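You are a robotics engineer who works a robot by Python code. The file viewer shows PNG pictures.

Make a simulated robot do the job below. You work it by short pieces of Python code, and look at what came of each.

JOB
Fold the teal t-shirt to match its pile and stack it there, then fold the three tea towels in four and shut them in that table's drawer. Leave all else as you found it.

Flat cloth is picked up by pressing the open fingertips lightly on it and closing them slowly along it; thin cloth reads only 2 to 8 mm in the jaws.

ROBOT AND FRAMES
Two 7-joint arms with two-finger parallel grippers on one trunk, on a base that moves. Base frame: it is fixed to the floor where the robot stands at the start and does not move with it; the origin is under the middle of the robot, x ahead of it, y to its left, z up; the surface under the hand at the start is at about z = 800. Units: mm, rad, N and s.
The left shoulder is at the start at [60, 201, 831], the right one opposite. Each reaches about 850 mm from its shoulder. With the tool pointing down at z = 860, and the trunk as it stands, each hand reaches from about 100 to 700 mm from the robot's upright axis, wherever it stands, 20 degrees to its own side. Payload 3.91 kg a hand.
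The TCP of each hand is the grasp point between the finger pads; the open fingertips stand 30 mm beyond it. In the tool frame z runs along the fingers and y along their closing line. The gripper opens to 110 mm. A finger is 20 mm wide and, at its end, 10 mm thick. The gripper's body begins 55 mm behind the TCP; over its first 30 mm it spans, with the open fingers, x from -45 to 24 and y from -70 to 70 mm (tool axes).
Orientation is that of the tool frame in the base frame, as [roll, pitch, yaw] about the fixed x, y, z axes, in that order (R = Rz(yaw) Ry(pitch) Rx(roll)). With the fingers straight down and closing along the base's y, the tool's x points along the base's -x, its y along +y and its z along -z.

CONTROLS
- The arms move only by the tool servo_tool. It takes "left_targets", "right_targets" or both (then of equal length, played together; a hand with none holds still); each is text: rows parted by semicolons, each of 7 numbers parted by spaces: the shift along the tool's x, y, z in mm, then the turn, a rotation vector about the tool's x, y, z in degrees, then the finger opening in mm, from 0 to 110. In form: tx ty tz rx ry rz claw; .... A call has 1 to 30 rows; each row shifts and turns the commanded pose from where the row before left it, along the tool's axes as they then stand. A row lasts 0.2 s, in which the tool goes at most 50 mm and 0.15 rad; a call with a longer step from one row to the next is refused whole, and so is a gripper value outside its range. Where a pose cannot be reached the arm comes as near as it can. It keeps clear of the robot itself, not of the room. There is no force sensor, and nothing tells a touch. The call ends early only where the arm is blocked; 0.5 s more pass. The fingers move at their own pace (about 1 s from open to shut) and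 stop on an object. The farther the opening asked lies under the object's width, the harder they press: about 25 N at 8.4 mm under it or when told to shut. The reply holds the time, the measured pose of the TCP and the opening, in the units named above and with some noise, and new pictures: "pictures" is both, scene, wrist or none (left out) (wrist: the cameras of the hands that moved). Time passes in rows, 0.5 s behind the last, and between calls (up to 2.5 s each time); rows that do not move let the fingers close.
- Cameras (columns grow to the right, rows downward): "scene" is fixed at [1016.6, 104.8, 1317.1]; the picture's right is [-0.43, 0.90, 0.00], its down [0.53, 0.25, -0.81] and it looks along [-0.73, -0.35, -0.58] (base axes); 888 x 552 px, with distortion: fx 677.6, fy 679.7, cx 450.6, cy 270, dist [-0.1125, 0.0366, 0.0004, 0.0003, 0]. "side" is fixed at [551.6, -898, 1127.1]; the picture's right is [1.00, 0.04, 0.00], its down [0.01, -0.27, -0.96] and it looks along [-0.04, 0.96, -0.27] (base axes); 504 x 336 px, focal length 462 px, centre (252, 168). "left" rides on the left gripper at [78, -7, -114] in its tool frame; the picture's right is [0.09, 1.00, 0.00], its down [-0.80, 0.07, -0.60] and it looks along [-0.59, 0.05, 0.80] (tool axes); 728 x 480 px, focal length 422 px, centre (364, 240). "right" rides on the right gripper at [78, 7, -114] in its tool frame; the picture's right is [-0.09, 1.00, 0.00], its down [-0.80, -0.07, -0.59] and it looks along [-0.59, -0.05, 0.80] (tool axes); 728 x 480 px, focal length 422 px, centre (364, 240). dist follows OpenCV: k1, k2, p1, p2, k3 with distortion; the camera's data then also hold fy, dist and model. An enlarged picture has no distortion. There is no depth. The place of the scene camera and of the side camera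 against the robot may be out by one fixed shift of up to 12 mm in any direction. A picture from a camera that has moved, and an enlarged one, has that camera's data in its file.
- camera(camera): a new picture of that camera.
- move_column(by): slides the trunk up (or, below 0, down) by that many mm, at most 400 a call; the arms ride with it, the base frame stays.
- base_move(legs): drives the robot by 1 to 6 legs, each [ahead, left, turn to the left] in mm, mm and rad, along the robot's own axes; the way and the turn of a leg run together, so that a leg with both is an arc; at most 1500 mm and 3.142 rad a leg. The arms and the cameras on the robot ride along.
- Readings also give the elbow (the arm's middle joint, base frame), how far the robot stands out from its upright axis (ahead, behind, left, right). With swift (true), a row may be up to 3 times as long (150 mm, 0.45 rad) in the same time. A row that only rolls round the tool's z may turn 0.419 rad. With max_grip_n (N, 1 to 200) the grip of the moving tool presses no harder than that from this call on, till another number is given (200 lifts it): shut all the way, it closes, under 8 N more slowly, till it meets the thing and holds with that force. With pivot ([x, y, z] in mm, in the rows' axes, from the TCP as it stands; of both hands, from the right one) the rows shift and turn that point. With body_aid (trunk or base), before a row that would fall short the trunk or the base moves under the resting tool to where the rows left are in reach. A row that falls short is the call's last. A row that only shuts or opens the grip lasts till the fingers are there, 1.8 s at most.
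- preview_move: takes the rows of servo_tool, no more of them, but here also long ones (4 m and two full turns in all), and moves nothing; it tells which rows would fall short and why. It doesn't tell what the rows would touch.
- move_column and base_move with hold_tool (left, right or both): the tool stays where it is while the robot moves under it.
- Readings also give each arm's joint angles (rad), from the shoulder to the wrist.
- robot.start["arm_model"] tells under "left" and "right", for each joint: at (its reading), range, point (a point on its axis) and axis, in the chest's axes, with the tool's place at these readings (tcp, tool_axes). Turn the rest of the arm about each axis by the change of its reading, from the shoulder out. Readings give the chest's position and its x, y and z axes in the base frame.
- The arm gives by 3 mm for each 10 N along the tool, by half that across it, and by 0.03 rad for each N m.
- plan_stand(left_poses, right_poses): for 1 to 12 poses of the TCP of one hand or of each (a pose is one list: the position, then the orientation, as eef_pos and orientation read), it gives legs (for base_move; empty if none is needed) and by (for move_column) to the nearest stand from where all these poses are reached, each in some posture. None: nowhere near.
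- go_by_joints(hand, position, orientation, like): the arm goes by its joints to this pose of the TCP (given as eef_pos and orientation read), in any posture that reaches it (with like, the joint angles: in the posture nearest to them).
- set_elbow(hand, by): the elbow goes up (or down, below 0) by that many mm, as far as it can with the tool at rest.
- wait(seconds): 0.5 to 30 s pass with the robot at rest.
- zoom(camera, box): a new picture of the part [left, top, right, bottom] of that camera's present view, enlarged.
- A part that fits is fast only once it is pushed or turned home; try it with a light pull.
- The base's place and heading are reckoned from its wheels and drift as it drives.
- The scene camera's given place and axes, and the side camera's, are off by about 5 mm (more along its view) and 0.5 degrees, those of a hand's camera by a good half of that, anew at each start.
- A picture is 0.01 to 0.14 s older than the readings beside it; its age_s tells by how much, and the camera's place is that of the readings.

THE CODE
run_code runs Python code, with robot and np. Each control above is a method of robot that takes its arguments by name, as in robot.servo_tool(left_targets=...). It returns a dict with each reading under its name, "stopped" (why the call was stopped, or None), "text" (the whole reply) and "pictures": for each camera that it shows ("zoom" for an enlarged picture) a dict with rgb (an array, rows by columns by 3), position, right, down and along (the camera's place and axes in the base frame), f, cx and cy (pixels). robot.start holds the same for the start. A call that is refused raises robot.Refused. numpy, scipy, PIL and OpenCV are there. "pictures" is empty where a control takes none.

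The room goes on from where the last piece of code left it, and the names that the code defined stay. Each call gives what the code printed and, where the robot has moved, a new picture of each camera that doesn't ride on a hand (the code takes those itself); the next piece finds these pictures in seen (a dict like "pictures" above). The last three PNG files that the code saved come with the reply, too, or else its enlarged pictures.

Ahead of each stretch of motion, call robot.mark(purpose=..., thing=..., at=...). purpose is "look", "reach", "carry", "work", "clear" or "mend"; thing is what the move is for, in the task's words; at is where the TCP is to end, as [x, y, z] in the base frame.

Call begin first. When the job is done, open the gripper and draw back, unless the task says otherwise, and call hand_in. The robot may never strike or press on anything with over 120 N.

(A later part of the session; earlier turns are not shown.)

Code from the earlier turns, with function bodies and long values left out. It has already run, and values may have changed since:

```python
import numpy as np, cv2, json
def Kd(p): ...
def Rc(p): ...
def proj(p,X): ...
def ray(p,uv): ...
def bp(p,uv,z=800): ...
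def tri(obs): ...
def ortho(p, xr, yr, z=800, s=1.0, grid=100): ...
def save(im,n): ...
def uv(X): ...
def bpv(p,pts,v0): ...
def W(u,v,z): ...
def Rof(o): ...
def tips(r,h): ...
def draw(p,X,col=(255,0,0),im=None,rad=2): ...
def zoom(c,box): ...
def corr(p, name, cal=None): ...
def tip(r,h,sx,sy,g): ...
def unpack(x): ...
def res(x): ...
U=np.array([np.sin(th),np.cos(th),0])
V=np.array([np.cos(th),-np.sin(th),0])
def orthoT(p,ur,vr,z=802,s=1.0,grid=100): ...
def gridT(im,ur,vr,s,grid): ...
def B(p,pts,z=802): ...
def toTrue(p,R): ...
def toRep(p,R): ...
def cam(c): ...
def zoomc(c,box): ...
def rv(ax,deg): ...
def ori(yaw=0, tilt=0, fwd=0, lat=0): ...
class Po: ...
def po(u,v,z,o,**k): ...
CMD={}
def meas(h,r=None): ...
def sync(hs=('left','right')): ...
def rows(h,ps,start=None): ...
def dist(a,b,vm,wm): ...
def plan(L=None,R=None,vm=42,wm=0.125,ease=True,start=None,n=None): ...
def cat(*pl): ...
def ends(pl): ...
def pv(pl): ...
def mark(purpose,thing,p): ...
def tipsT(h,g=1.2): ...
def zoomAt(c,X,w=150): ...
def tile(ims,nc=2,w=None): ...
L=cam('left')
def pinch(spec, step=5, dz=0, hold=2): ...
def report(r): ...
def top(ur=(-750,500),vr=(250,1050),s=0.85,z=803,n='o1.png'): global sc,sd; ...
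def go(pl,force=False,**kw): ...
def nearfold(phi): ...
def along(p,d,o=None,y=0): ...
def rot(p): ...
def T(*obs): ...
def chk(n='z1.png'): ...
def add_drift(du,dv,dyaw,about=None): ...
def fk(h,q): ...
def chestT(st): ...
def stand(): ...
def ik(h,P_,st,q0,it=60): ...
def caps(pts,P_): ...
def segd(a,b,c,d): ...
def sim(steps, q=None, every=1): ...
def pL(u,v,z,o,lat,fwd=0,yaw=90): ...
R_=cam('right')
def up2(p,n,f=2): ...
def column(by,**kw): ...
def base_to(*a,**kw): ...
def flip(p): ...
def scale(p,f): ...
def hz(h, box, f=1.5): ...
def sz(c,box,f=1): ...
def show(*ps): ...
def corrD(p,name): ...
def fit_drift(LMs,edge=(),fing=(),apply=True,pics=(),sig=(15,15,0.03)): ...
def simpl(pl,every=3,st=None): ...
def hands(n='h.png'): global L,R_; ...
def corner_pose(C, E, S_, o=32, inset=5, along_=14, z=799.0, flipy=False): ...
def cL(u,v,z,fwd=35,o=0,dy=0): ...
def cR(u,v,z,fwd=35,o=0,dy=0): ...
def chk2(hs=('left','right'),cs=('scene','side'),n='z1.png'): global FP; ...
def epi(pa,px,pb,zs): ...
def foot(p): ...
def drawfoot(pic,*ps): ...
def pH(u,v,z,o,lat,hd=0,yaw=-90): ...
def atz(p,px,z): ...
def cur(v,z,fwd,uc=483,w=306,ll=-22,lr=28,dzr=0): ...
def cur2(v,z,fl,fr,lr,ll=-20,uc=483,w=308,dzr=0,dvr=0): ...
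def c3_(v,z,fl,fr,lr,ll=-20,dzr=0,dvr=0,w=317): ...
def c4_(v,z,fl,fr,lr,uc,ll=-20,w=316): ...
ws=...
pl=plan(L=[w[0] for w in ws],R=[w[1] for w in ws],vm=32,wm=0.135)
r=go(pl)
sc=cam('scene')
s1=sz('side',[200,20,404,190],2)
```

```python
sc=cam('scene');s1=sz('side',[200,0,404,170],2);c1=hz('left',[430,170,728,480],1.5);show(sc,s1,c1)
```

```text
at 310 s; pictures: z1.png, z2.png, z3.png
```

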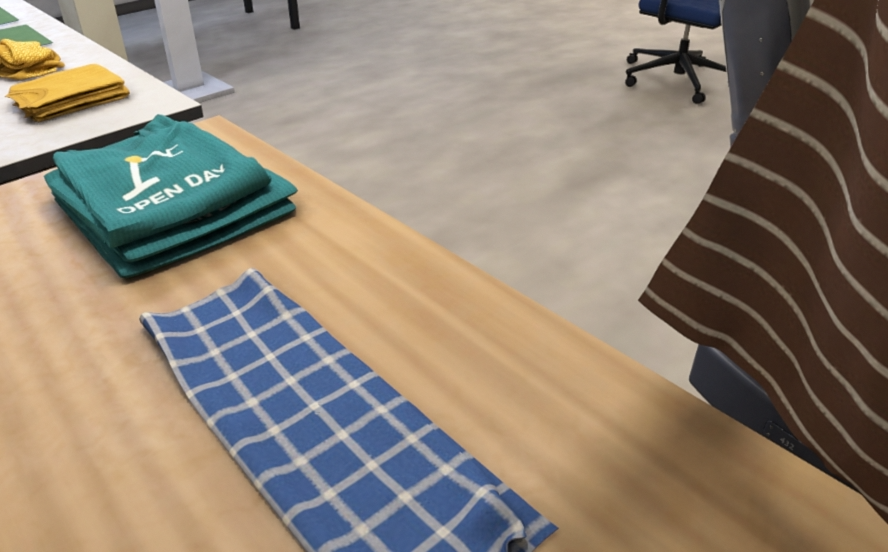

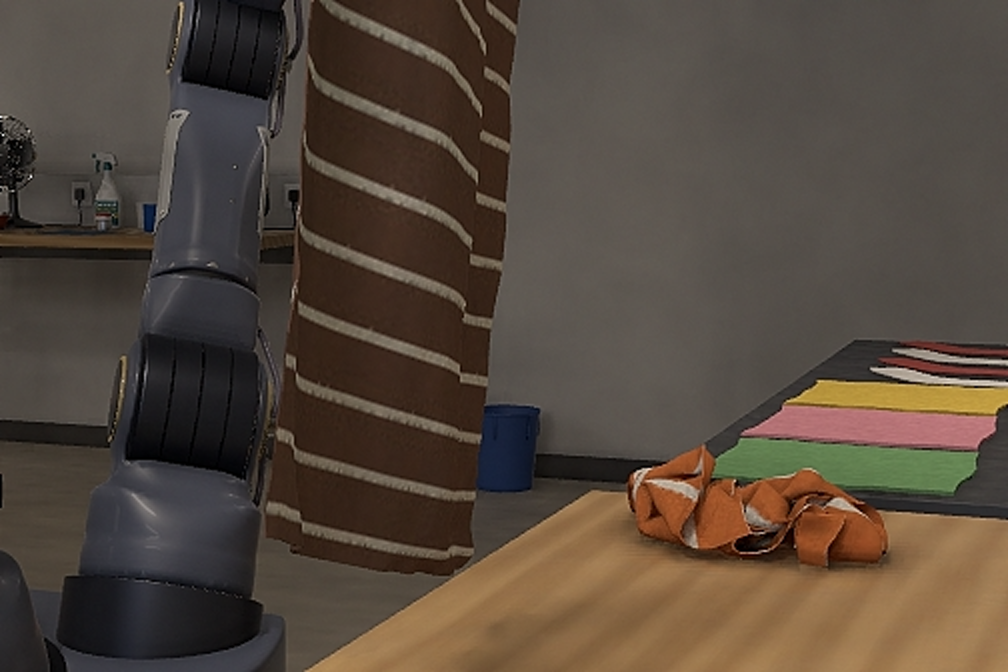

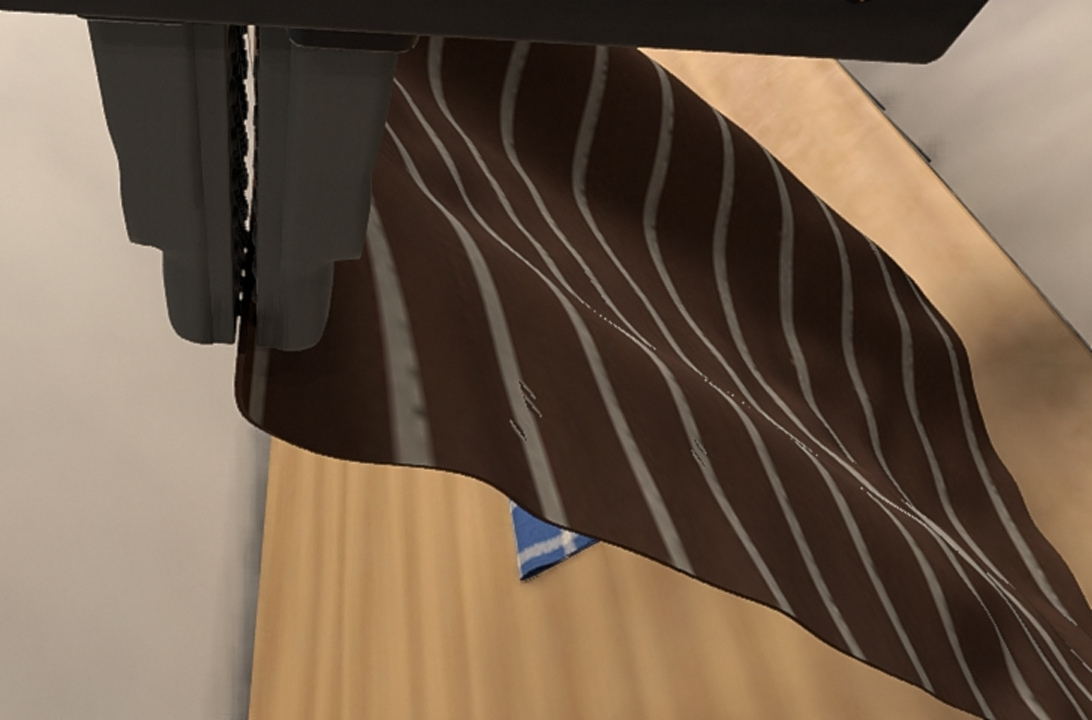

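```python
for a,b in [((639,300),(266,538)),((648,292),(268,508)),((665,262),(277,432)),((685,232),(288,358)),((705,197),(297,287))]: print(T((sc,a),(s1,b)))
def atv(p,px,v):
    d=ray(p,[px])[0];o=p['position'];return np.round(uv(o+d*(v-o@V)/(d@V))[0])
for px in [(639,300),(700,343),(780,420),(884,520)]: print(px,atv(sc,px,400),atv(sc,px,430))
print('left edge ends',[atv(c1,px,425).tolist() for px in [(415,465),(545,520),(680,570),(785,612),(860,657)]])
```

```text
(array([223.1, 437.7, 929.4]), np.float64(0.1))
(array([230. , 436.5, 943.5]), np.float64(1.7))
(array([240.4, 437.3, 982.9]), np.float64(1.3))
(array([ 252.8,  438.4, 1020.8]), np.float64(1.3))
(array([ 263. ,  438.8, 1058.2]), np.float64(0.3))
(639, 300) [204. 400. 898.] [219. 430. 923.]
(700, 343) [278. 400. 887.] [289. 430. 912.]
(780, 420) [373. 400. 851.] [378. 430. 878.]
(884, 520) [488. 400. 808.] [487. 430. 839.]
left edge ends [[665.0, 425.0, 1308.0], [659.0, 425.0, 1279.0], [650.0, 425.0, 1242.0], [642.0, 425.0, 1206.0], [640.0, 425.0, 1180.0]]
at 310 s; pictures: none, as the robot has not moved
```

```python
c2=hz('right',[120,170,460,480],1.6);show(c2)
```

```text
at 311 s; pictures: z1.png
```

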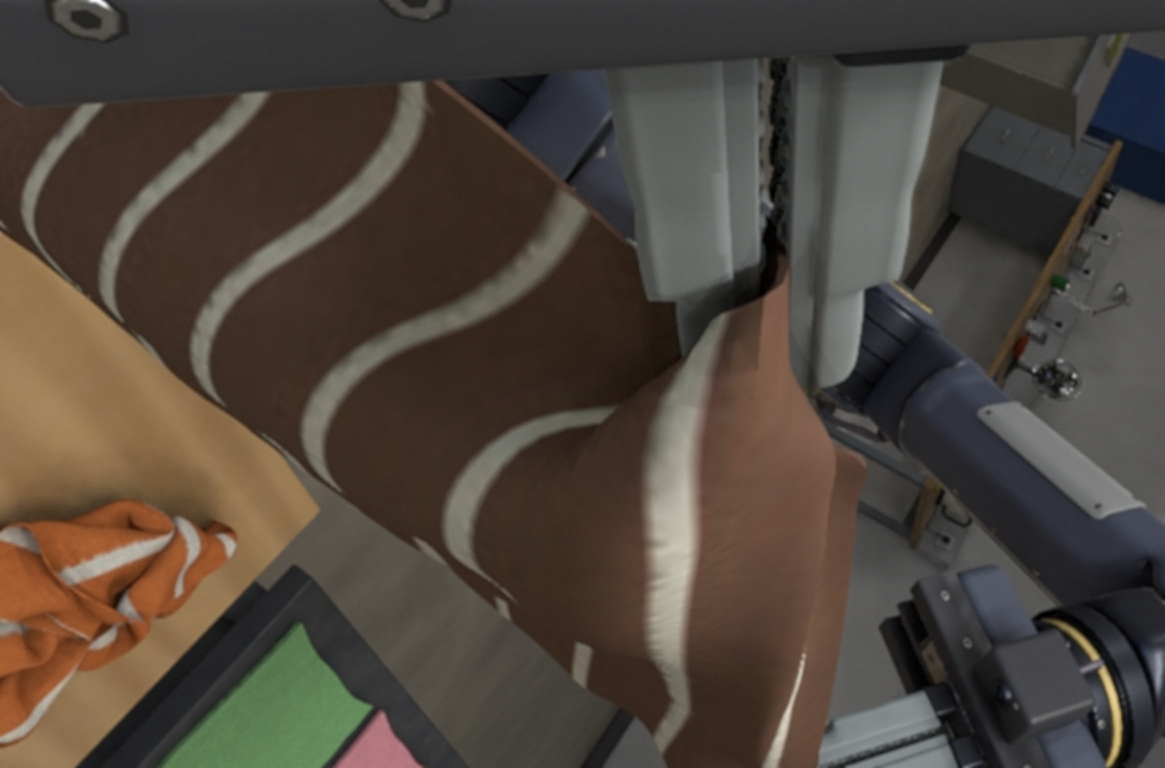

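```python
def pair(l,r_,ll=-20): return pL(l[0],l[1],l[2],0,ll,fwd=l[3],yaw=-90),pL(r_[0],r_[1],r_[2],0,r_[4],fwd=r_[3],yaw=-90)
ws=[pair((640,438,1318,50),(338,440,1240,-55,85)),pair((640,462,1265,47),(339,465,1183,-55,84)),pair((640,540,1180,42),(337,540,1105,-52,81)),pair((640,635,1090,36),(336,628,1020,-48,76)),pair((640,740,1003,32),(335,722,942,-42,70))]
print([int(np.linalg.norm(a.tip-b.tip)) for a,b in ws])
pl=plan(L=[w[0] for w in ws],R=[w[1] for w in ws],vm=32);simpl(pl,6)
mark('work','brown tea towel',ws[-1][0])
go(pl)
hands();s1=sz('side',[260,40,464,210],2);show(s1)
```

```text
[311, 311, 312, 312, 311]
0  l e0 q[-1.  -0.3 -0.   1.1 -0.6  1.6 -1.2] elb[ 831  124 1210] | r e0 q[ 0.1 -0.   0.   1.3  1.2  1.8  2.7] elb[ 135  159 1245] | gap 292
6  l e0 q[-1.  -0.3 -0.3  1.4 -0.4  1.3 -1.2] elb[ 840  113 1202] | r e0 q[ 0.1  0.2 -0.   1.6  1.1  1.7  2.2] elb[ 129  220 1240] | gap 293
12  l e0 q[-0.8  0.1 -0.8  1.5  0.1  1.  -1.7] elb[ 746  192 1252] | r e0 q[ 0.1  0.7 -0.   1.2  1.   1.8  2. ] elb[ 129  376 1167] | gap 293
17  l e0 q[-0.5  0.5 -0.7  1.3  0.5  1.  -2. ] elb[ 680  316 1232] | r e0 q[ 0.2  1.1 -0.   0.6  0.9  1.9  2.1] elb[ 154  470 1052] | gap 293
t 315.7 stopped None | chest [452.6 113.5 928.2] hd -2.2
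  left tip(u,v,z)=[ 638.8  742.  1003.5] dir=[-0.342  0.498 -0.797] y=[-0.     0.848  0.53 ] o=2.1 err [-1.2  2.   0.5] elb [ 681.5  346.8 1232.3] q [-0.47  0.5  -0.65  1.25  0.44  0.98 -1.96]
  right tip(u,v,z)=[333.7 722.2 941.4] dir=[ 0.94  -0.232 -0.252] y=[ 0.005  0.744 -0.668] o=1.7 err [-1.3  0.2 -0.6] elb [ 145.   481.4 1055.3] q [ 0.16  1.11 -0.04  0.57  0.93  1.88  2.07]
at 316 s; pictures: scene, side, h.png, z1.png
```

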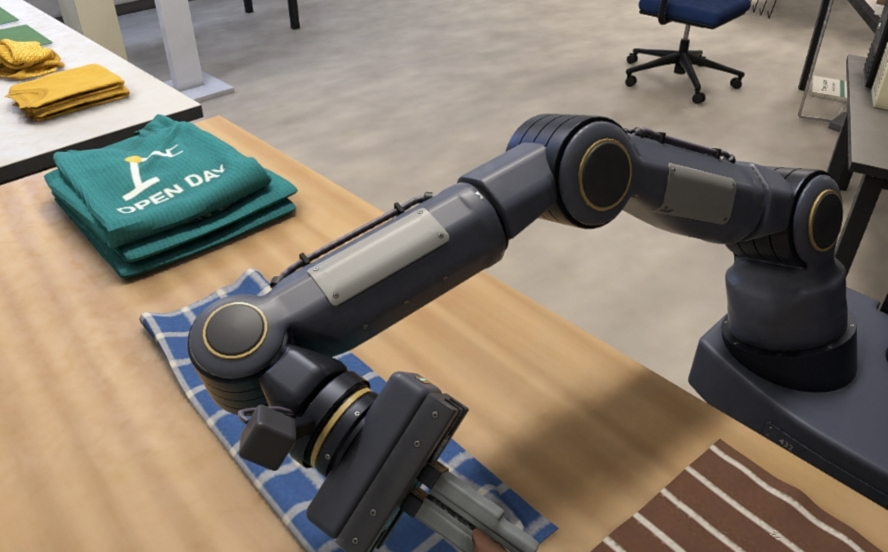

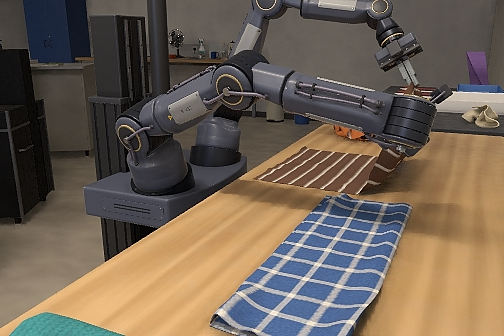

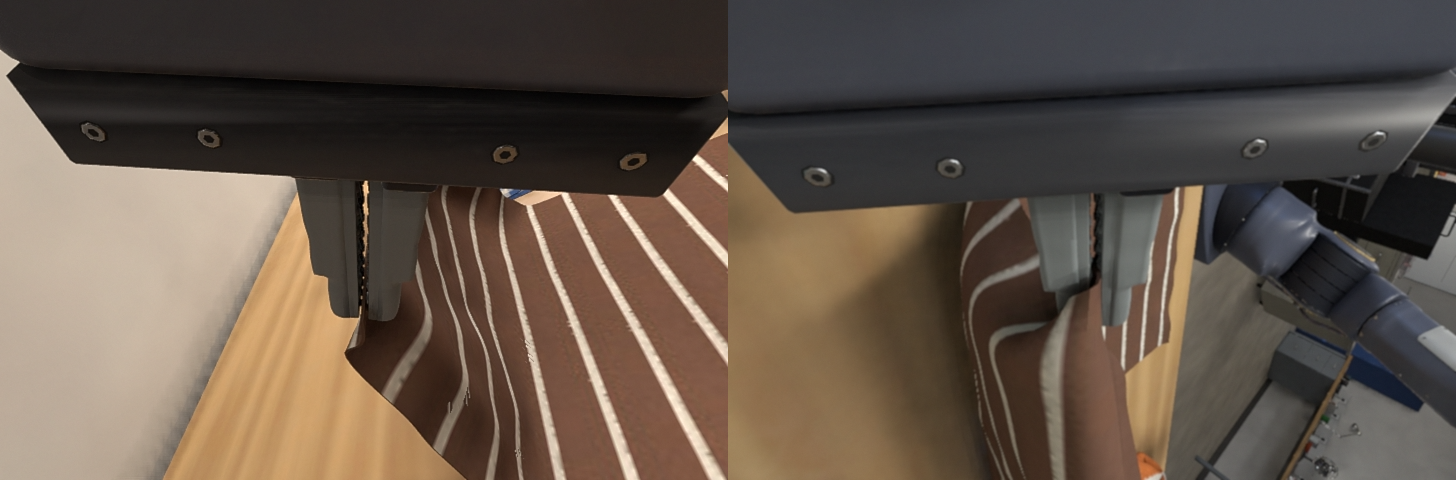

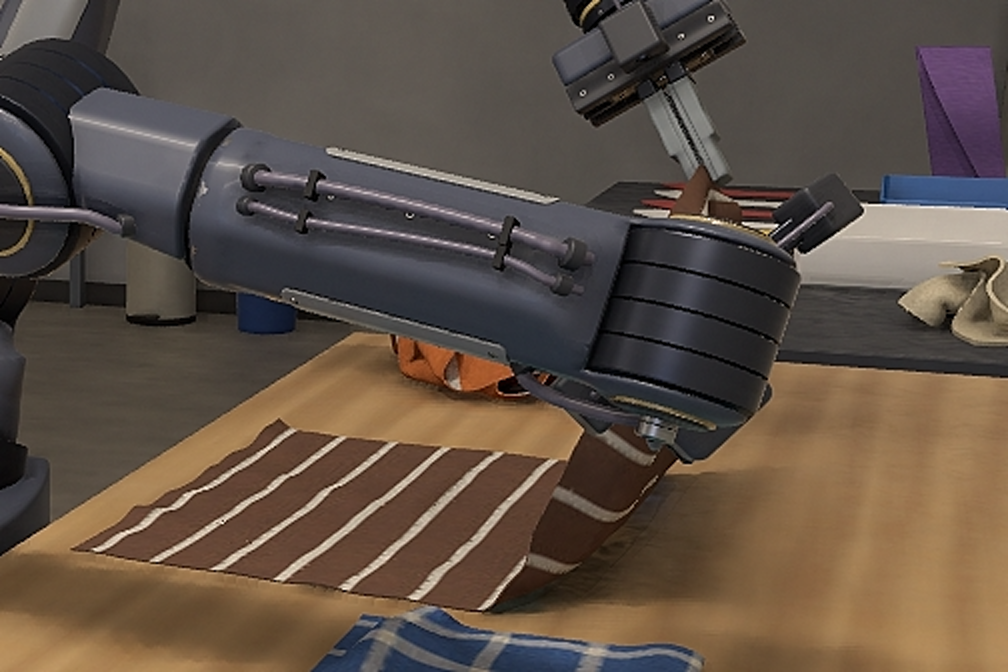

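```python
sc=cam('scene')
print('R corner',T((sc,(722,439)),(s1,(73,549))),B(sc,[(722,439),(605,538),(888,545)],801))
print('L corner',T((R_,(442,342)),(s1,(278,420))),B(s1,[(278,420)],803),B(R_,[(442,342)],803))
print('right edge',B(s1,[(95,551),(281,580),(413,600),(487,609)],801))
print('left edge',B(s1,[(293,429),(444,448),(553,461)],801))
print(B(sc,[(557,528)],801))
```

```text
R corner (array([332.9, 414.9, 802.2]), np.float64(0.7)) [[332.3 412.9 801. ]
 [315.7 587.9 801. ]
 [500.3 416.5 801. ]]
L corner (array([671. , 440.2, 812. ]), np.float64(0.4)) [[709.9 428.4 803. ]] [[689.3 425.3 803. ]]
right edge [[336.4 428.3 801. ]
 [325.2 549.3 801. ]
 [318.9 627.8 801. ]
 [319.4 668.8 801. ]]
left edge [[692.9 445.8 801. ]
 [676.4 567.1 801. ]
 [667.4 648.1 801. ]]
[[279.9 610.2 801. ]]
at 316 s; pictures: none, as the robot has not moved
```

```python
ws=[pair((645,695,1005,27),(338,685,952,-42,68),-18),pair((652,620,995,20),(341,615,947,-42,65),-16),pair((658,548,955,12),(346,548,918,-42,61),-14),pair((662,495,892,5),(349,492,875,-40,57),-12)]
print([int(np.linalg.norm(a.tip-b.tip)) for a,b in ws])
pl=plan(L=[w[0] for w in ws],R=[w[1] for w in ws],vm=30);simpl(pl,6)
go(pl)
hands();s1=sz('side',[230,90,410,210],2);c1=sz('scene',[588,352,888,552],1.2);show(s1,c1)
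```

```text
[311, 314, 314, 313]
0  l e0 q[-0.5  0.5 -0.7  1.3  0.4  1.  -1.9] elb[ 689  304 1237] | r e0 q[ 0.1  1.1 -0.   0.7  0.9  1.9  2. ] elb[ 152  461 1071] | gap 293
6  l e0 q[-0.8  0.1 -0.8  1.7 -0.   1.1 -1.6] elb[ 738  203 1254] | r e0 q[ 0.1  0.6 -0.1  1.5  0.7  1.6  1.7] elb[ 139  372 1177] | gap 293
10  l e0 q[-0.8  0.1 -0.8  2.  -0.1  1.  -1.6] elb[ 747  194 1252] | r e0 q[ 0.1  0.6 -0.1  1.8  0.7  1.5  1.5] elb[ 137  351 1191] | gap 293
t 318.7 stopped None | chest [451.7 112.2 929.1] hd -2.2
  left tip(u,v,z)=[660.2 499.8 893.1] dir=[-0.209  0.082 -0.974] y=[0.001 0.996 0.084] o=2.1 err [-1.8  4.8  1.1] elb [ 745.4  234.3 1253.7] q [-0.79  0.11 -0.81  1.94 -0.07  1.04 -1.57]
  right tip(u,v,z)=[349.8 491.8 873.6] dir=[ 0.839 -0.352 -0.416] y=[ 0.     0.764 -0.646] o=1.7 err [ 0.8 -0.2 -1.4] elb [ 132.3  362.  1190. ] q [ 0.1   0.56 -0.12  1.75  0.65  1.48  1.54]
at 319 s; pictures: scene, side, h.png, z1.png, z2.png
```

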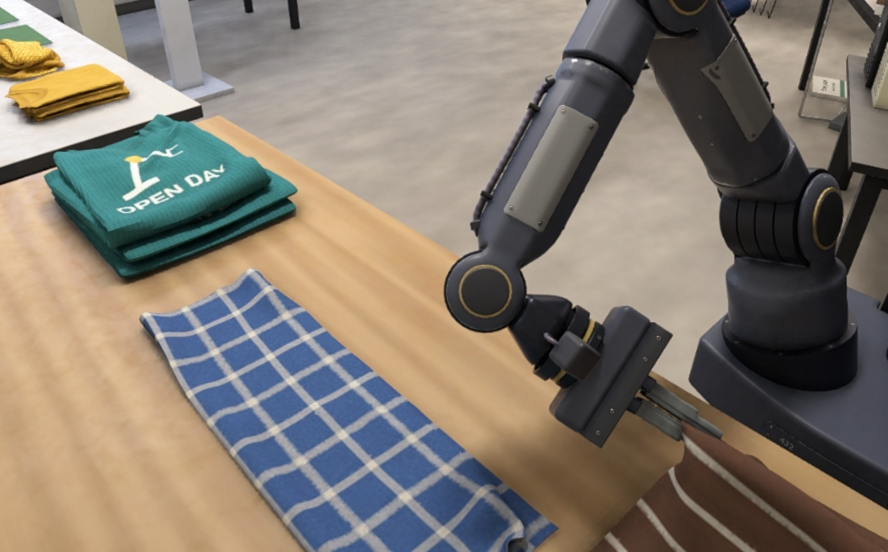

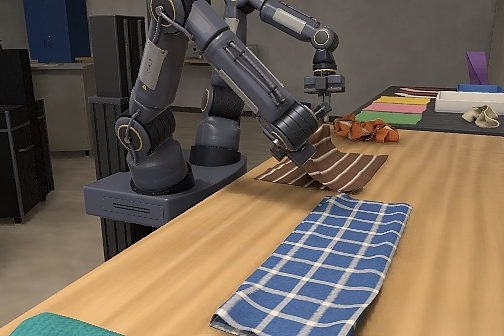

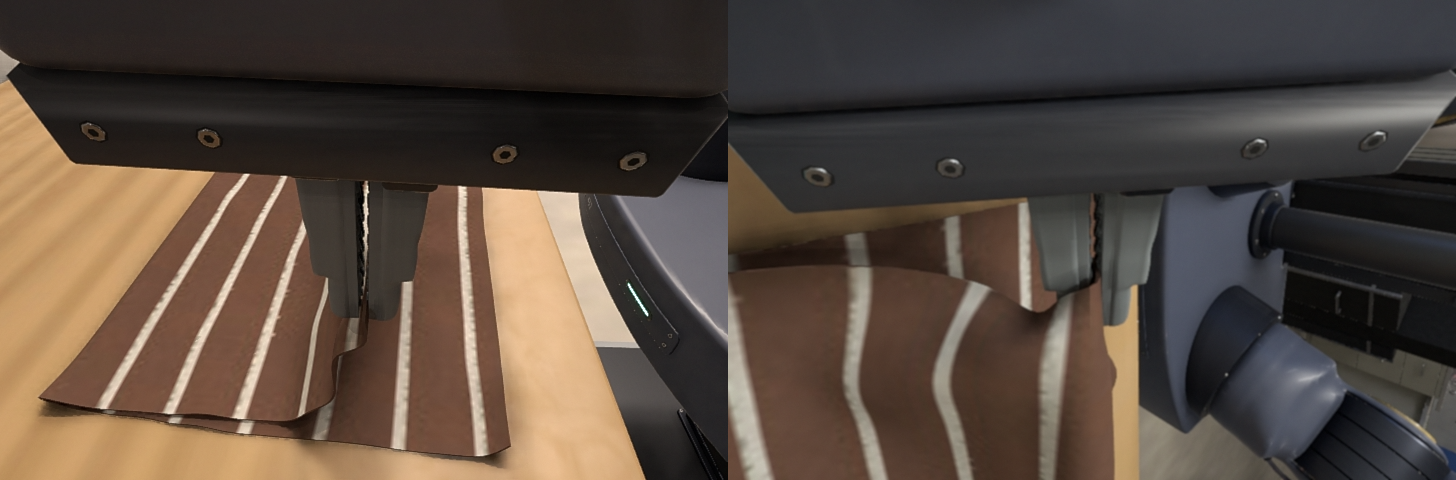

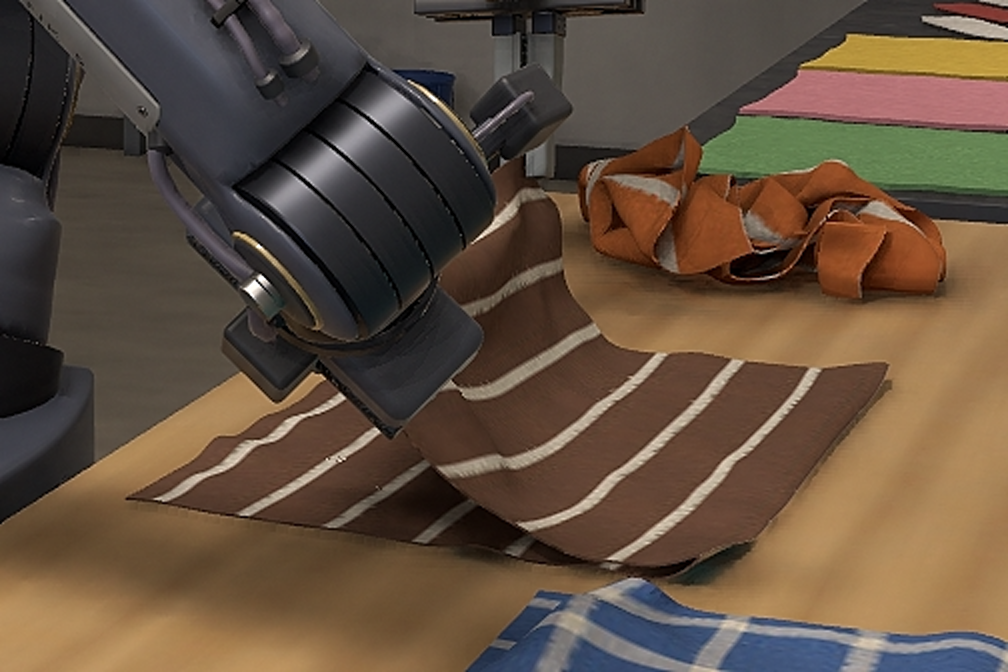

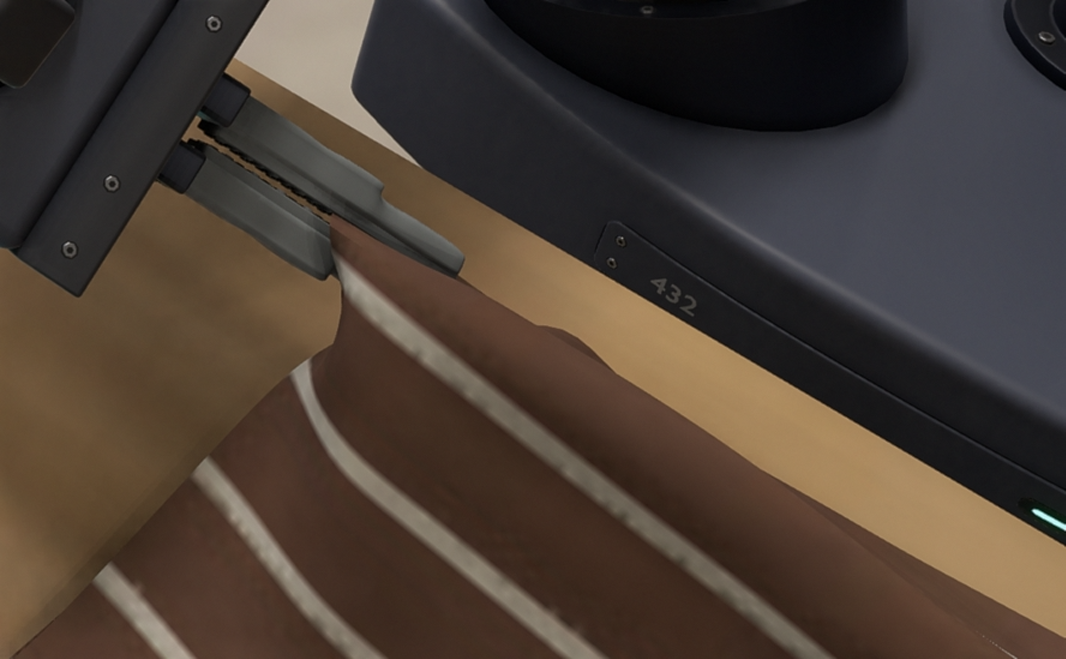

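```python
ws=[pair((665,462,850,2),(343,457,858,-44,46),-10),pair((667,447,822,0),(340,446,838,-45,38),-7),pair((668,449,806,0),(339,452,825,-45,35),-5)]
pl=plan(L=[w[0] for w in ws],R=[w[1] for w in ws],vm=20,wm=0.09);simpl(pl,6)
mark('work','brown tea towel',ws[-1][0])
go(pl)
hands();c1=sz('scene',[588,352,888,552],1.2);show(c1)
```

```text
0  l e0 q[-0.8  0.1 -0.8  2.  -0.1  1.  -1.6] elb[ 747  193 1253] | r e0 q[ 0.1  0.6 -0.1  1.8  0.6  1.5  1.6] elb[ 137  349 1193] | gap 293
6  l e0 q[-0.8  0.2 -0.8  2.2 -0.1  0.8 -1.5] elb[ 717  226 1256] | r e0 q[-0.   0.6 -0.2  1.7  0.4  1.5  1.7] elb[ 165  374 1185] | gap 292
t 321.0 stopped None | chest [451.3 111.9 928.9] hd -2.2
  left tip(u,v,z)=[665.4 451.5 804.1] dir=[-0.092  0.001 -0.996] y=[0.001 1.    0.001] o=2.1 err [-2.6  2.5 -1.9] elb [ 711.6  260.2 1255.6] q [-0.79  0.24 -0.87  2.17 -0.1   0.8  -1.56]
  right tip(u,v,z)=[340.  451.9 822.7] dir=[ 0.576 -0.579 -0.577] y=[ 0.002  0.707 -0.707] o=1.7 err [ 1.  -0.1 -2.3] elb [ 160.8  386.8 1182.8] q [-0.04  0.65 -0.16  1.74  0.37  1.48  1.66]
at 321 s; pictures: scene, side, h.png, z1.png
```

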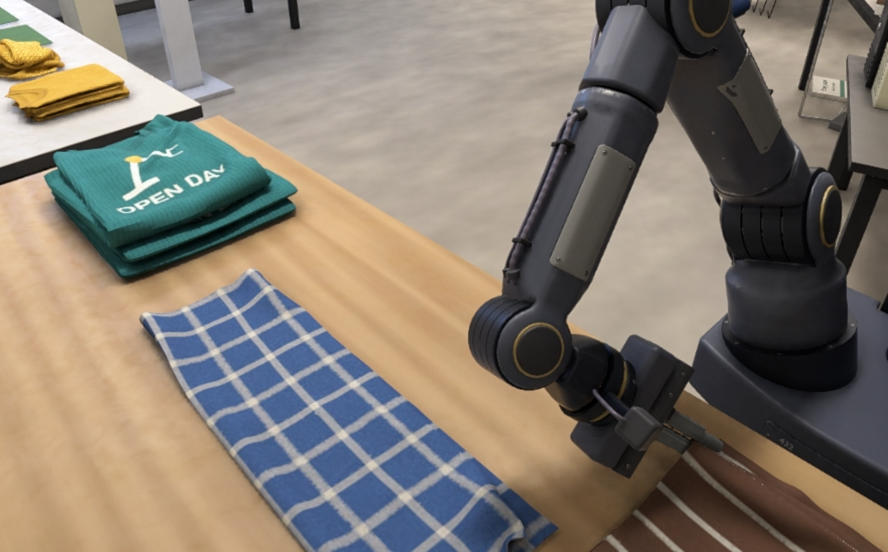

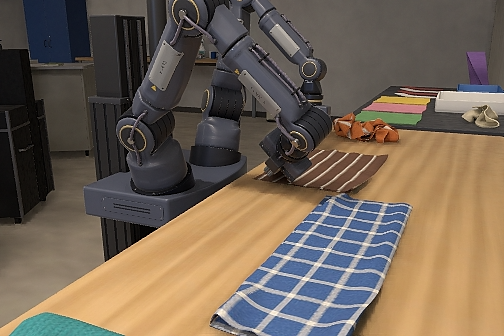

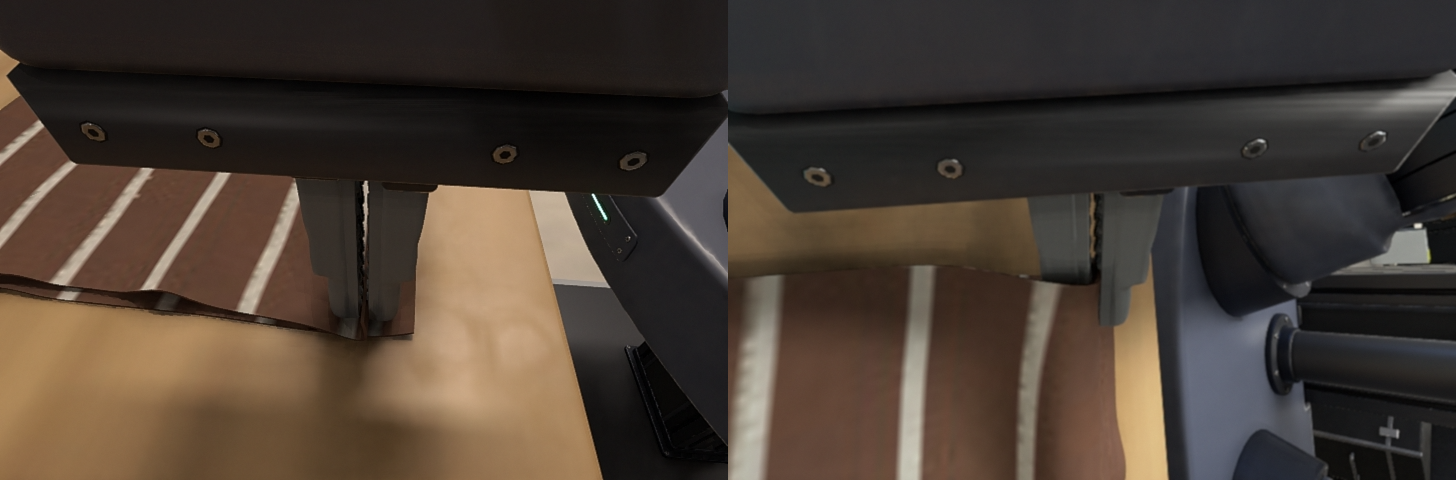

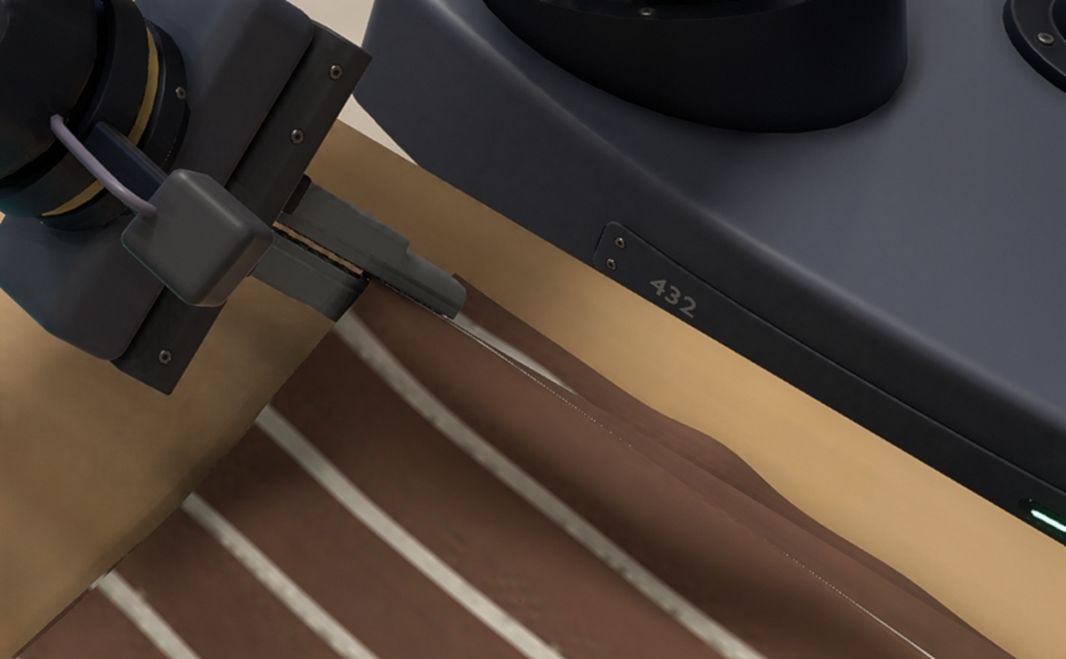

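```python
a,b=CMD['left'],CMD['right']
pa={'left':[along(a,0,12,-4),along(a,0,24,-9),along(a,-8,26,-10)],'right':[along(b,0,10,-3),along(b,0,18,-6),along(b,0,20,-6).mv(u=-14,v=-6)]}
st={h:pa[h][-1] for h in pa}
Lw=[pL(670,440,860,30,-5,yaw=-85),pL(695,445,950,34,-2,yaw=-55),po(720,455,1000,36,yaw=-20)]
Rw=[st['right'].mv(u=-45,v=-8,z=22),pL(350,450,940,32,18,fwd=-20,yaw=-50),po(460,455,1000,36,yaw=22)]
pl=cat(pa,plan(L=Lw,R=Rw,start=st,wm=0.14));print(len(pl['left']));simpl(pl,6)
mark('clear','brown tea towel',Lw[-1])
go(pl)
hands();show(sz('side',[230,110,410,230],2))
```

```text
23
0  l e0 q[-0.8  0.2 -0.9  2.2 -0.1  0.8 -1.5] elb[ 715  222 1257] | r e0 q[-0.   0.6 -0.2  1.7  0.4  1.5  1.7] elb[ 165  372 1186] | gap 287
6  l e0 q[-1.  -0.1 -0.9  2.  -0.3  1.2 -1. ] elb[ 783  162 1240] | r e0 q[-0.   0.4 -0.1  1.7  0.2  1.6  1.5] elb[ 149  309 1220] | gap 293
12  l e0 q[-1.  -0.1 -0.8  1.9 -0.4  1.4 -0.6] elb[ 799  151 1233] | r e0 q[-0.3  0.3  0.1  1.7  0.   1.5  1.2] elb[ 160  256 1243] | gap 238
18  l e0 q[-1.  -0.1 -0.8  1.8 -0.4  1.5 -0.3] elb[ 798  150 1233] | r e0 q[-0.5  0.3  0.3  1.6 -0.2  1.6  0.8] elb[ 188  272 1245] | gap 156
22  l e0 q[-1.  -0.1 -0.7  1.7 -0.4  1.6 -0.1] elb[ 794  152 1235] | r e0 q[-0.5  0.4  0.4  1.5 -0.3  1.5  0.6] elb[ 203  277 1246] | gap 111
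t 326.8 stopped None | chest [452.5 111.4 928.7] hd -2.2
  left tip(u,v,z)=[ 718.5  457.8 1001.1] dir=[ 0.001 -0.001 -1.   ] y=[0.939 0.343 0.001] o=35.6 err [-1.5  2.8  1.1] elb [ 792.1  187.8 1237.5] q [-0.89 -0.09 -0.68  1.71 -0.4   1.57 -0.12]
  right tip(u,v,z)=[458.4 455.2 999.5] dir=[ 0.     0.007 -1.   ] y=[ 0.928 -0.372 -0.003] o=36.2 err [-1.6  0.2 -0.5] elb [ 198.9  288.6 1247.9] q [-0.56  0.37  0.35  1.55 -0.34  1.53  0.58]
at 327 s; pictures: scene, side, h.png, z1.png
```

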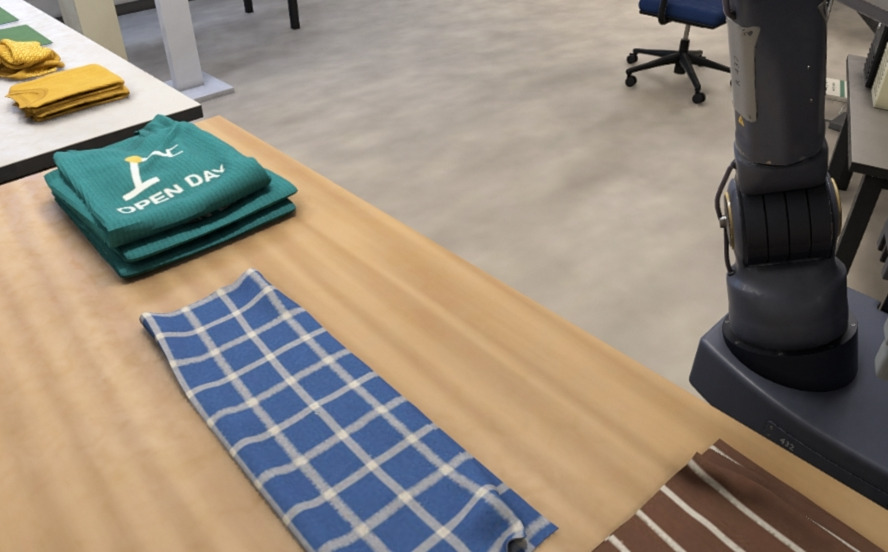

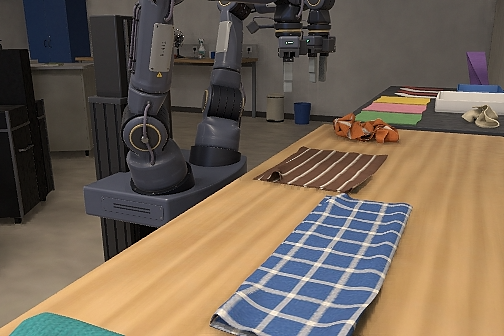

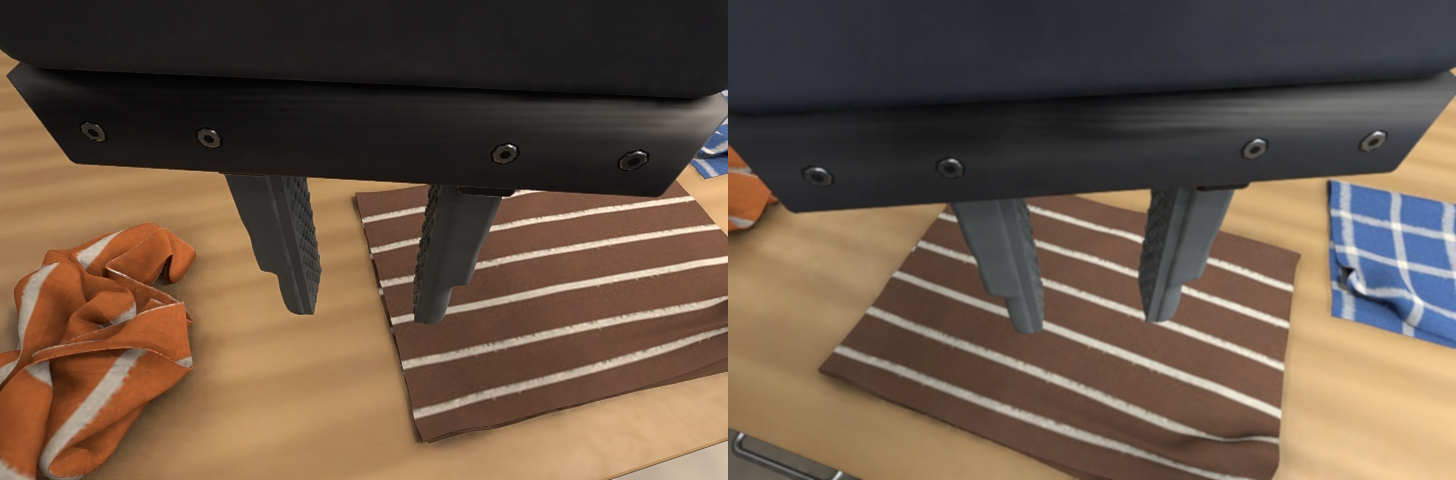

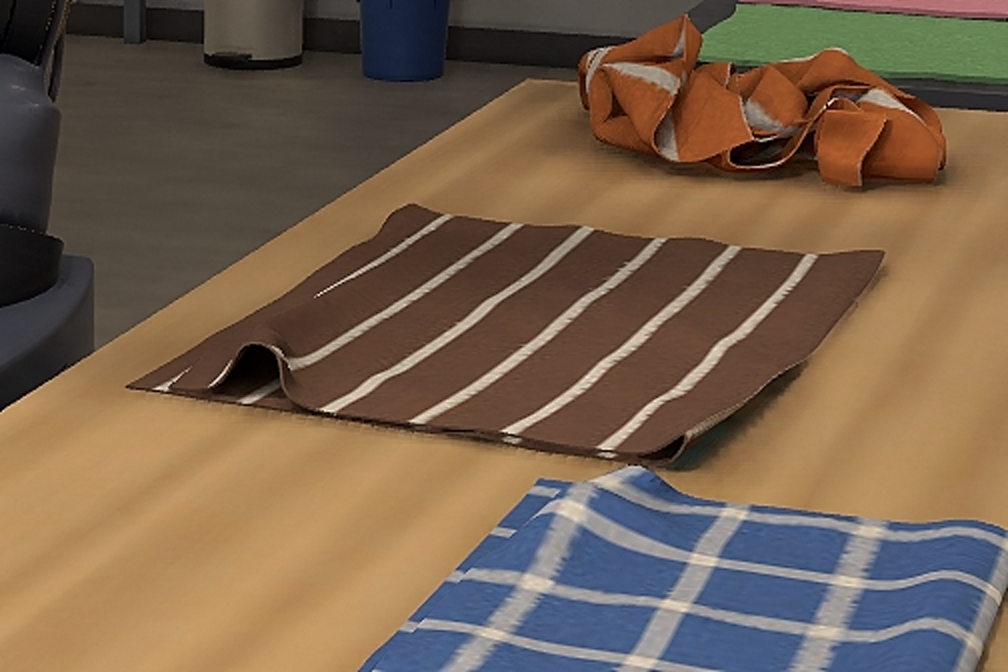

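```python
L0,R0=L,R_
print('brown',B(L,[(427,442),(357,194)],803),B(R_,[(91,371),(572,254)],803))
o0=hz('left',[0,210,300,480],1.5)
robot.mark(purpose='reach',thing='orange tea towel',at=[float(x) for x in CMD['left'].mv(u=335).tcp])
base_to(785,108,0)
hands();chk2(cs=('side',))
```

```text
brown [[677.5 432.5 803. ]
 [664.8 686.9 803. ]] [[686.2 435.5 803. ]
 [308.9 672.8 803. ]]
leg [ -3.884 332.541   0.003]
t 329.3 stopped None | chest [786.8 109.5 927.4] hd -2.6
  left tip(u,v,z)=[1053.5  458.4 1000.3] dir=[ 0.002 -0.001 -1.   ] y=[0.938 0.346 0.002] o=35.6 err [0. 0. 0.] elb [1125.3  202.4 1238. ] q [-0.89 -0.08 -0.68  1.71 -0.39  1.57 -0.12]
  right tip(u,v,z)=[792.1 453.2 999.2] dir=[-0.002 -0.    -1.   ] y=[ 0.929 -0.37  -0.002] o=36.2 err [0. 0. 0.] elb [ 533.1  299.4 1244. ] q [-0.56  0.37  0.35  1.54 -0.34  1.54  0.57]
at 329 s; pictures: scene, side, h.png, z1.png
```

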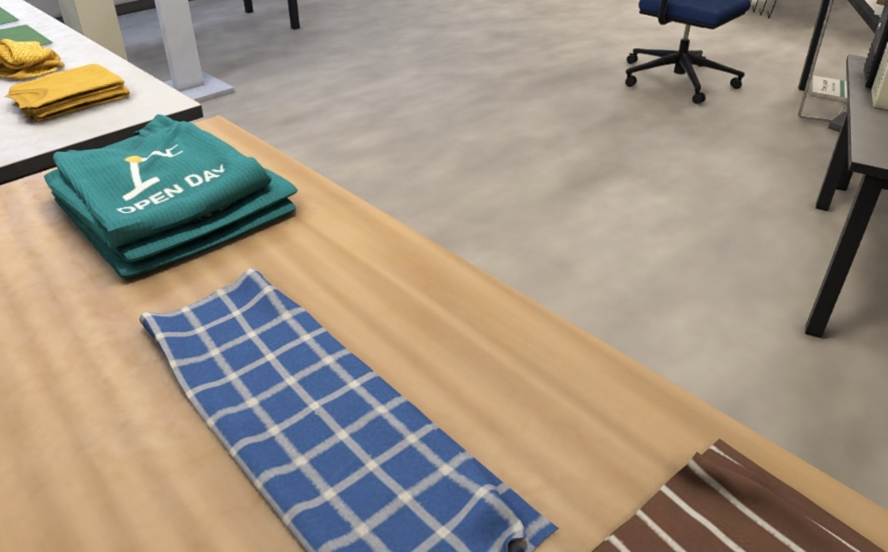

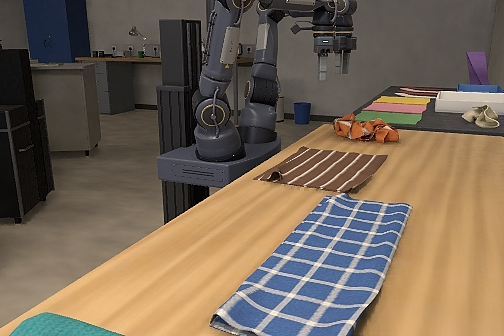

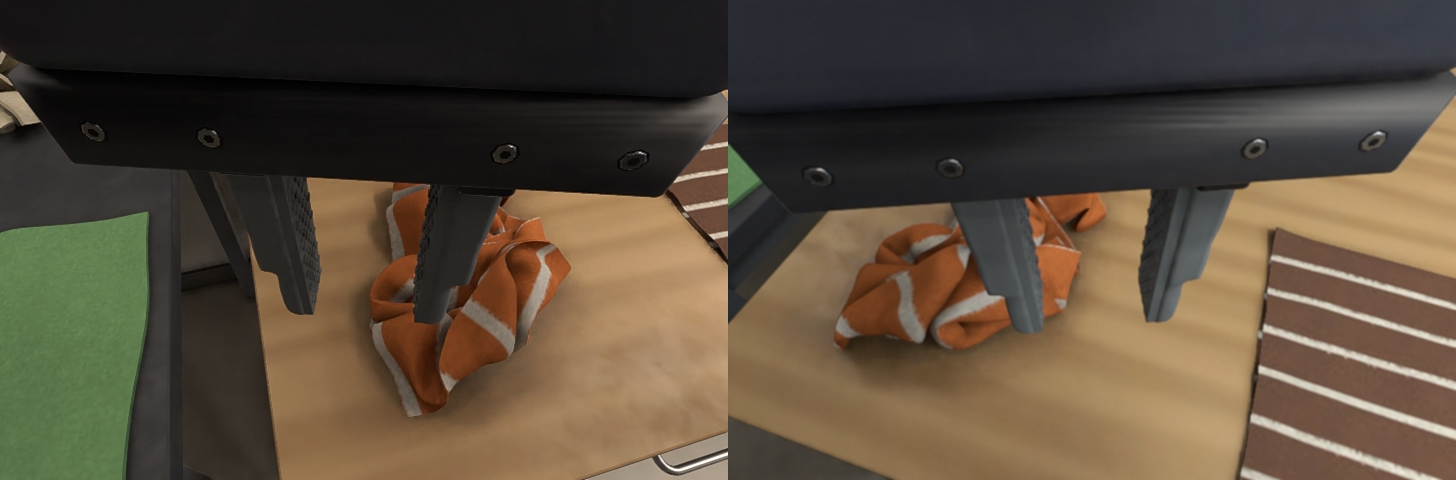

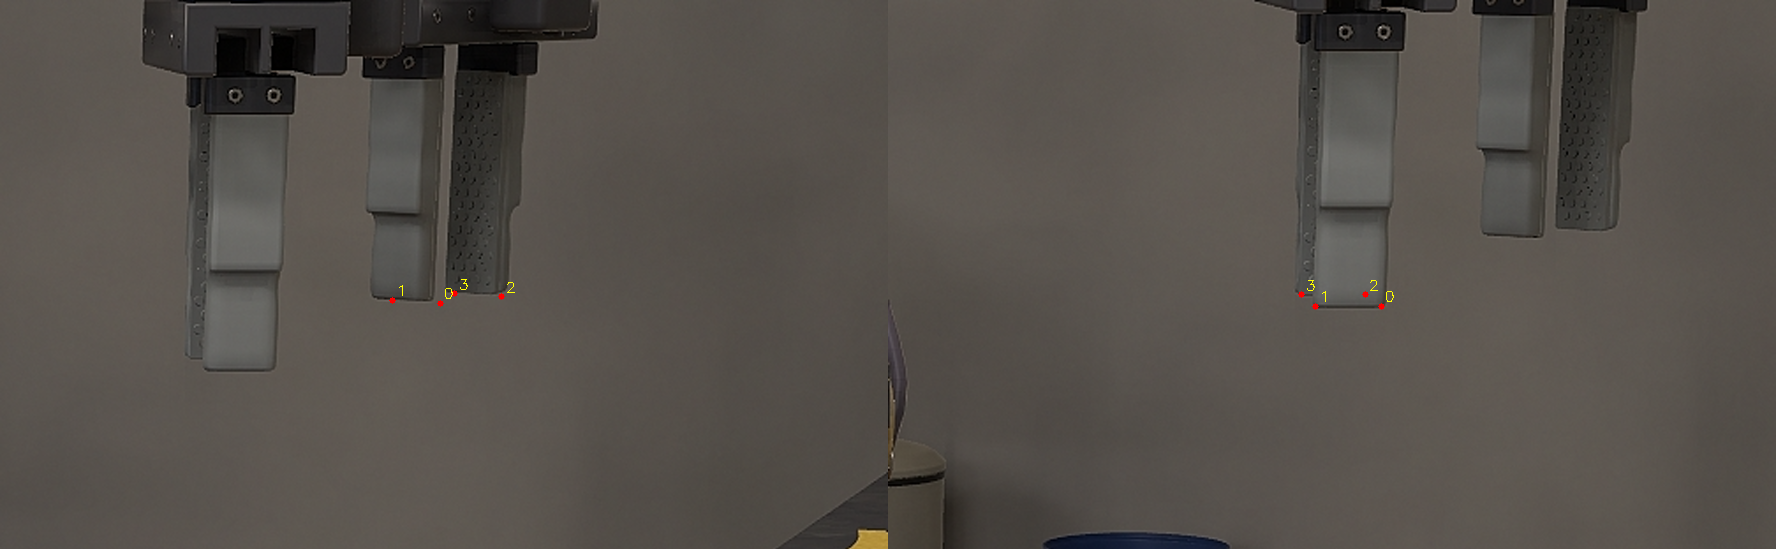

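```python
ol=hz('left',[330,175,620,425],1.6);orr=hz('right',[90,185,400,370],1.6)
show(o0,ol,orr)
```

```text
at 329 s; pictures: z1.png, z2.png, z3.png
```

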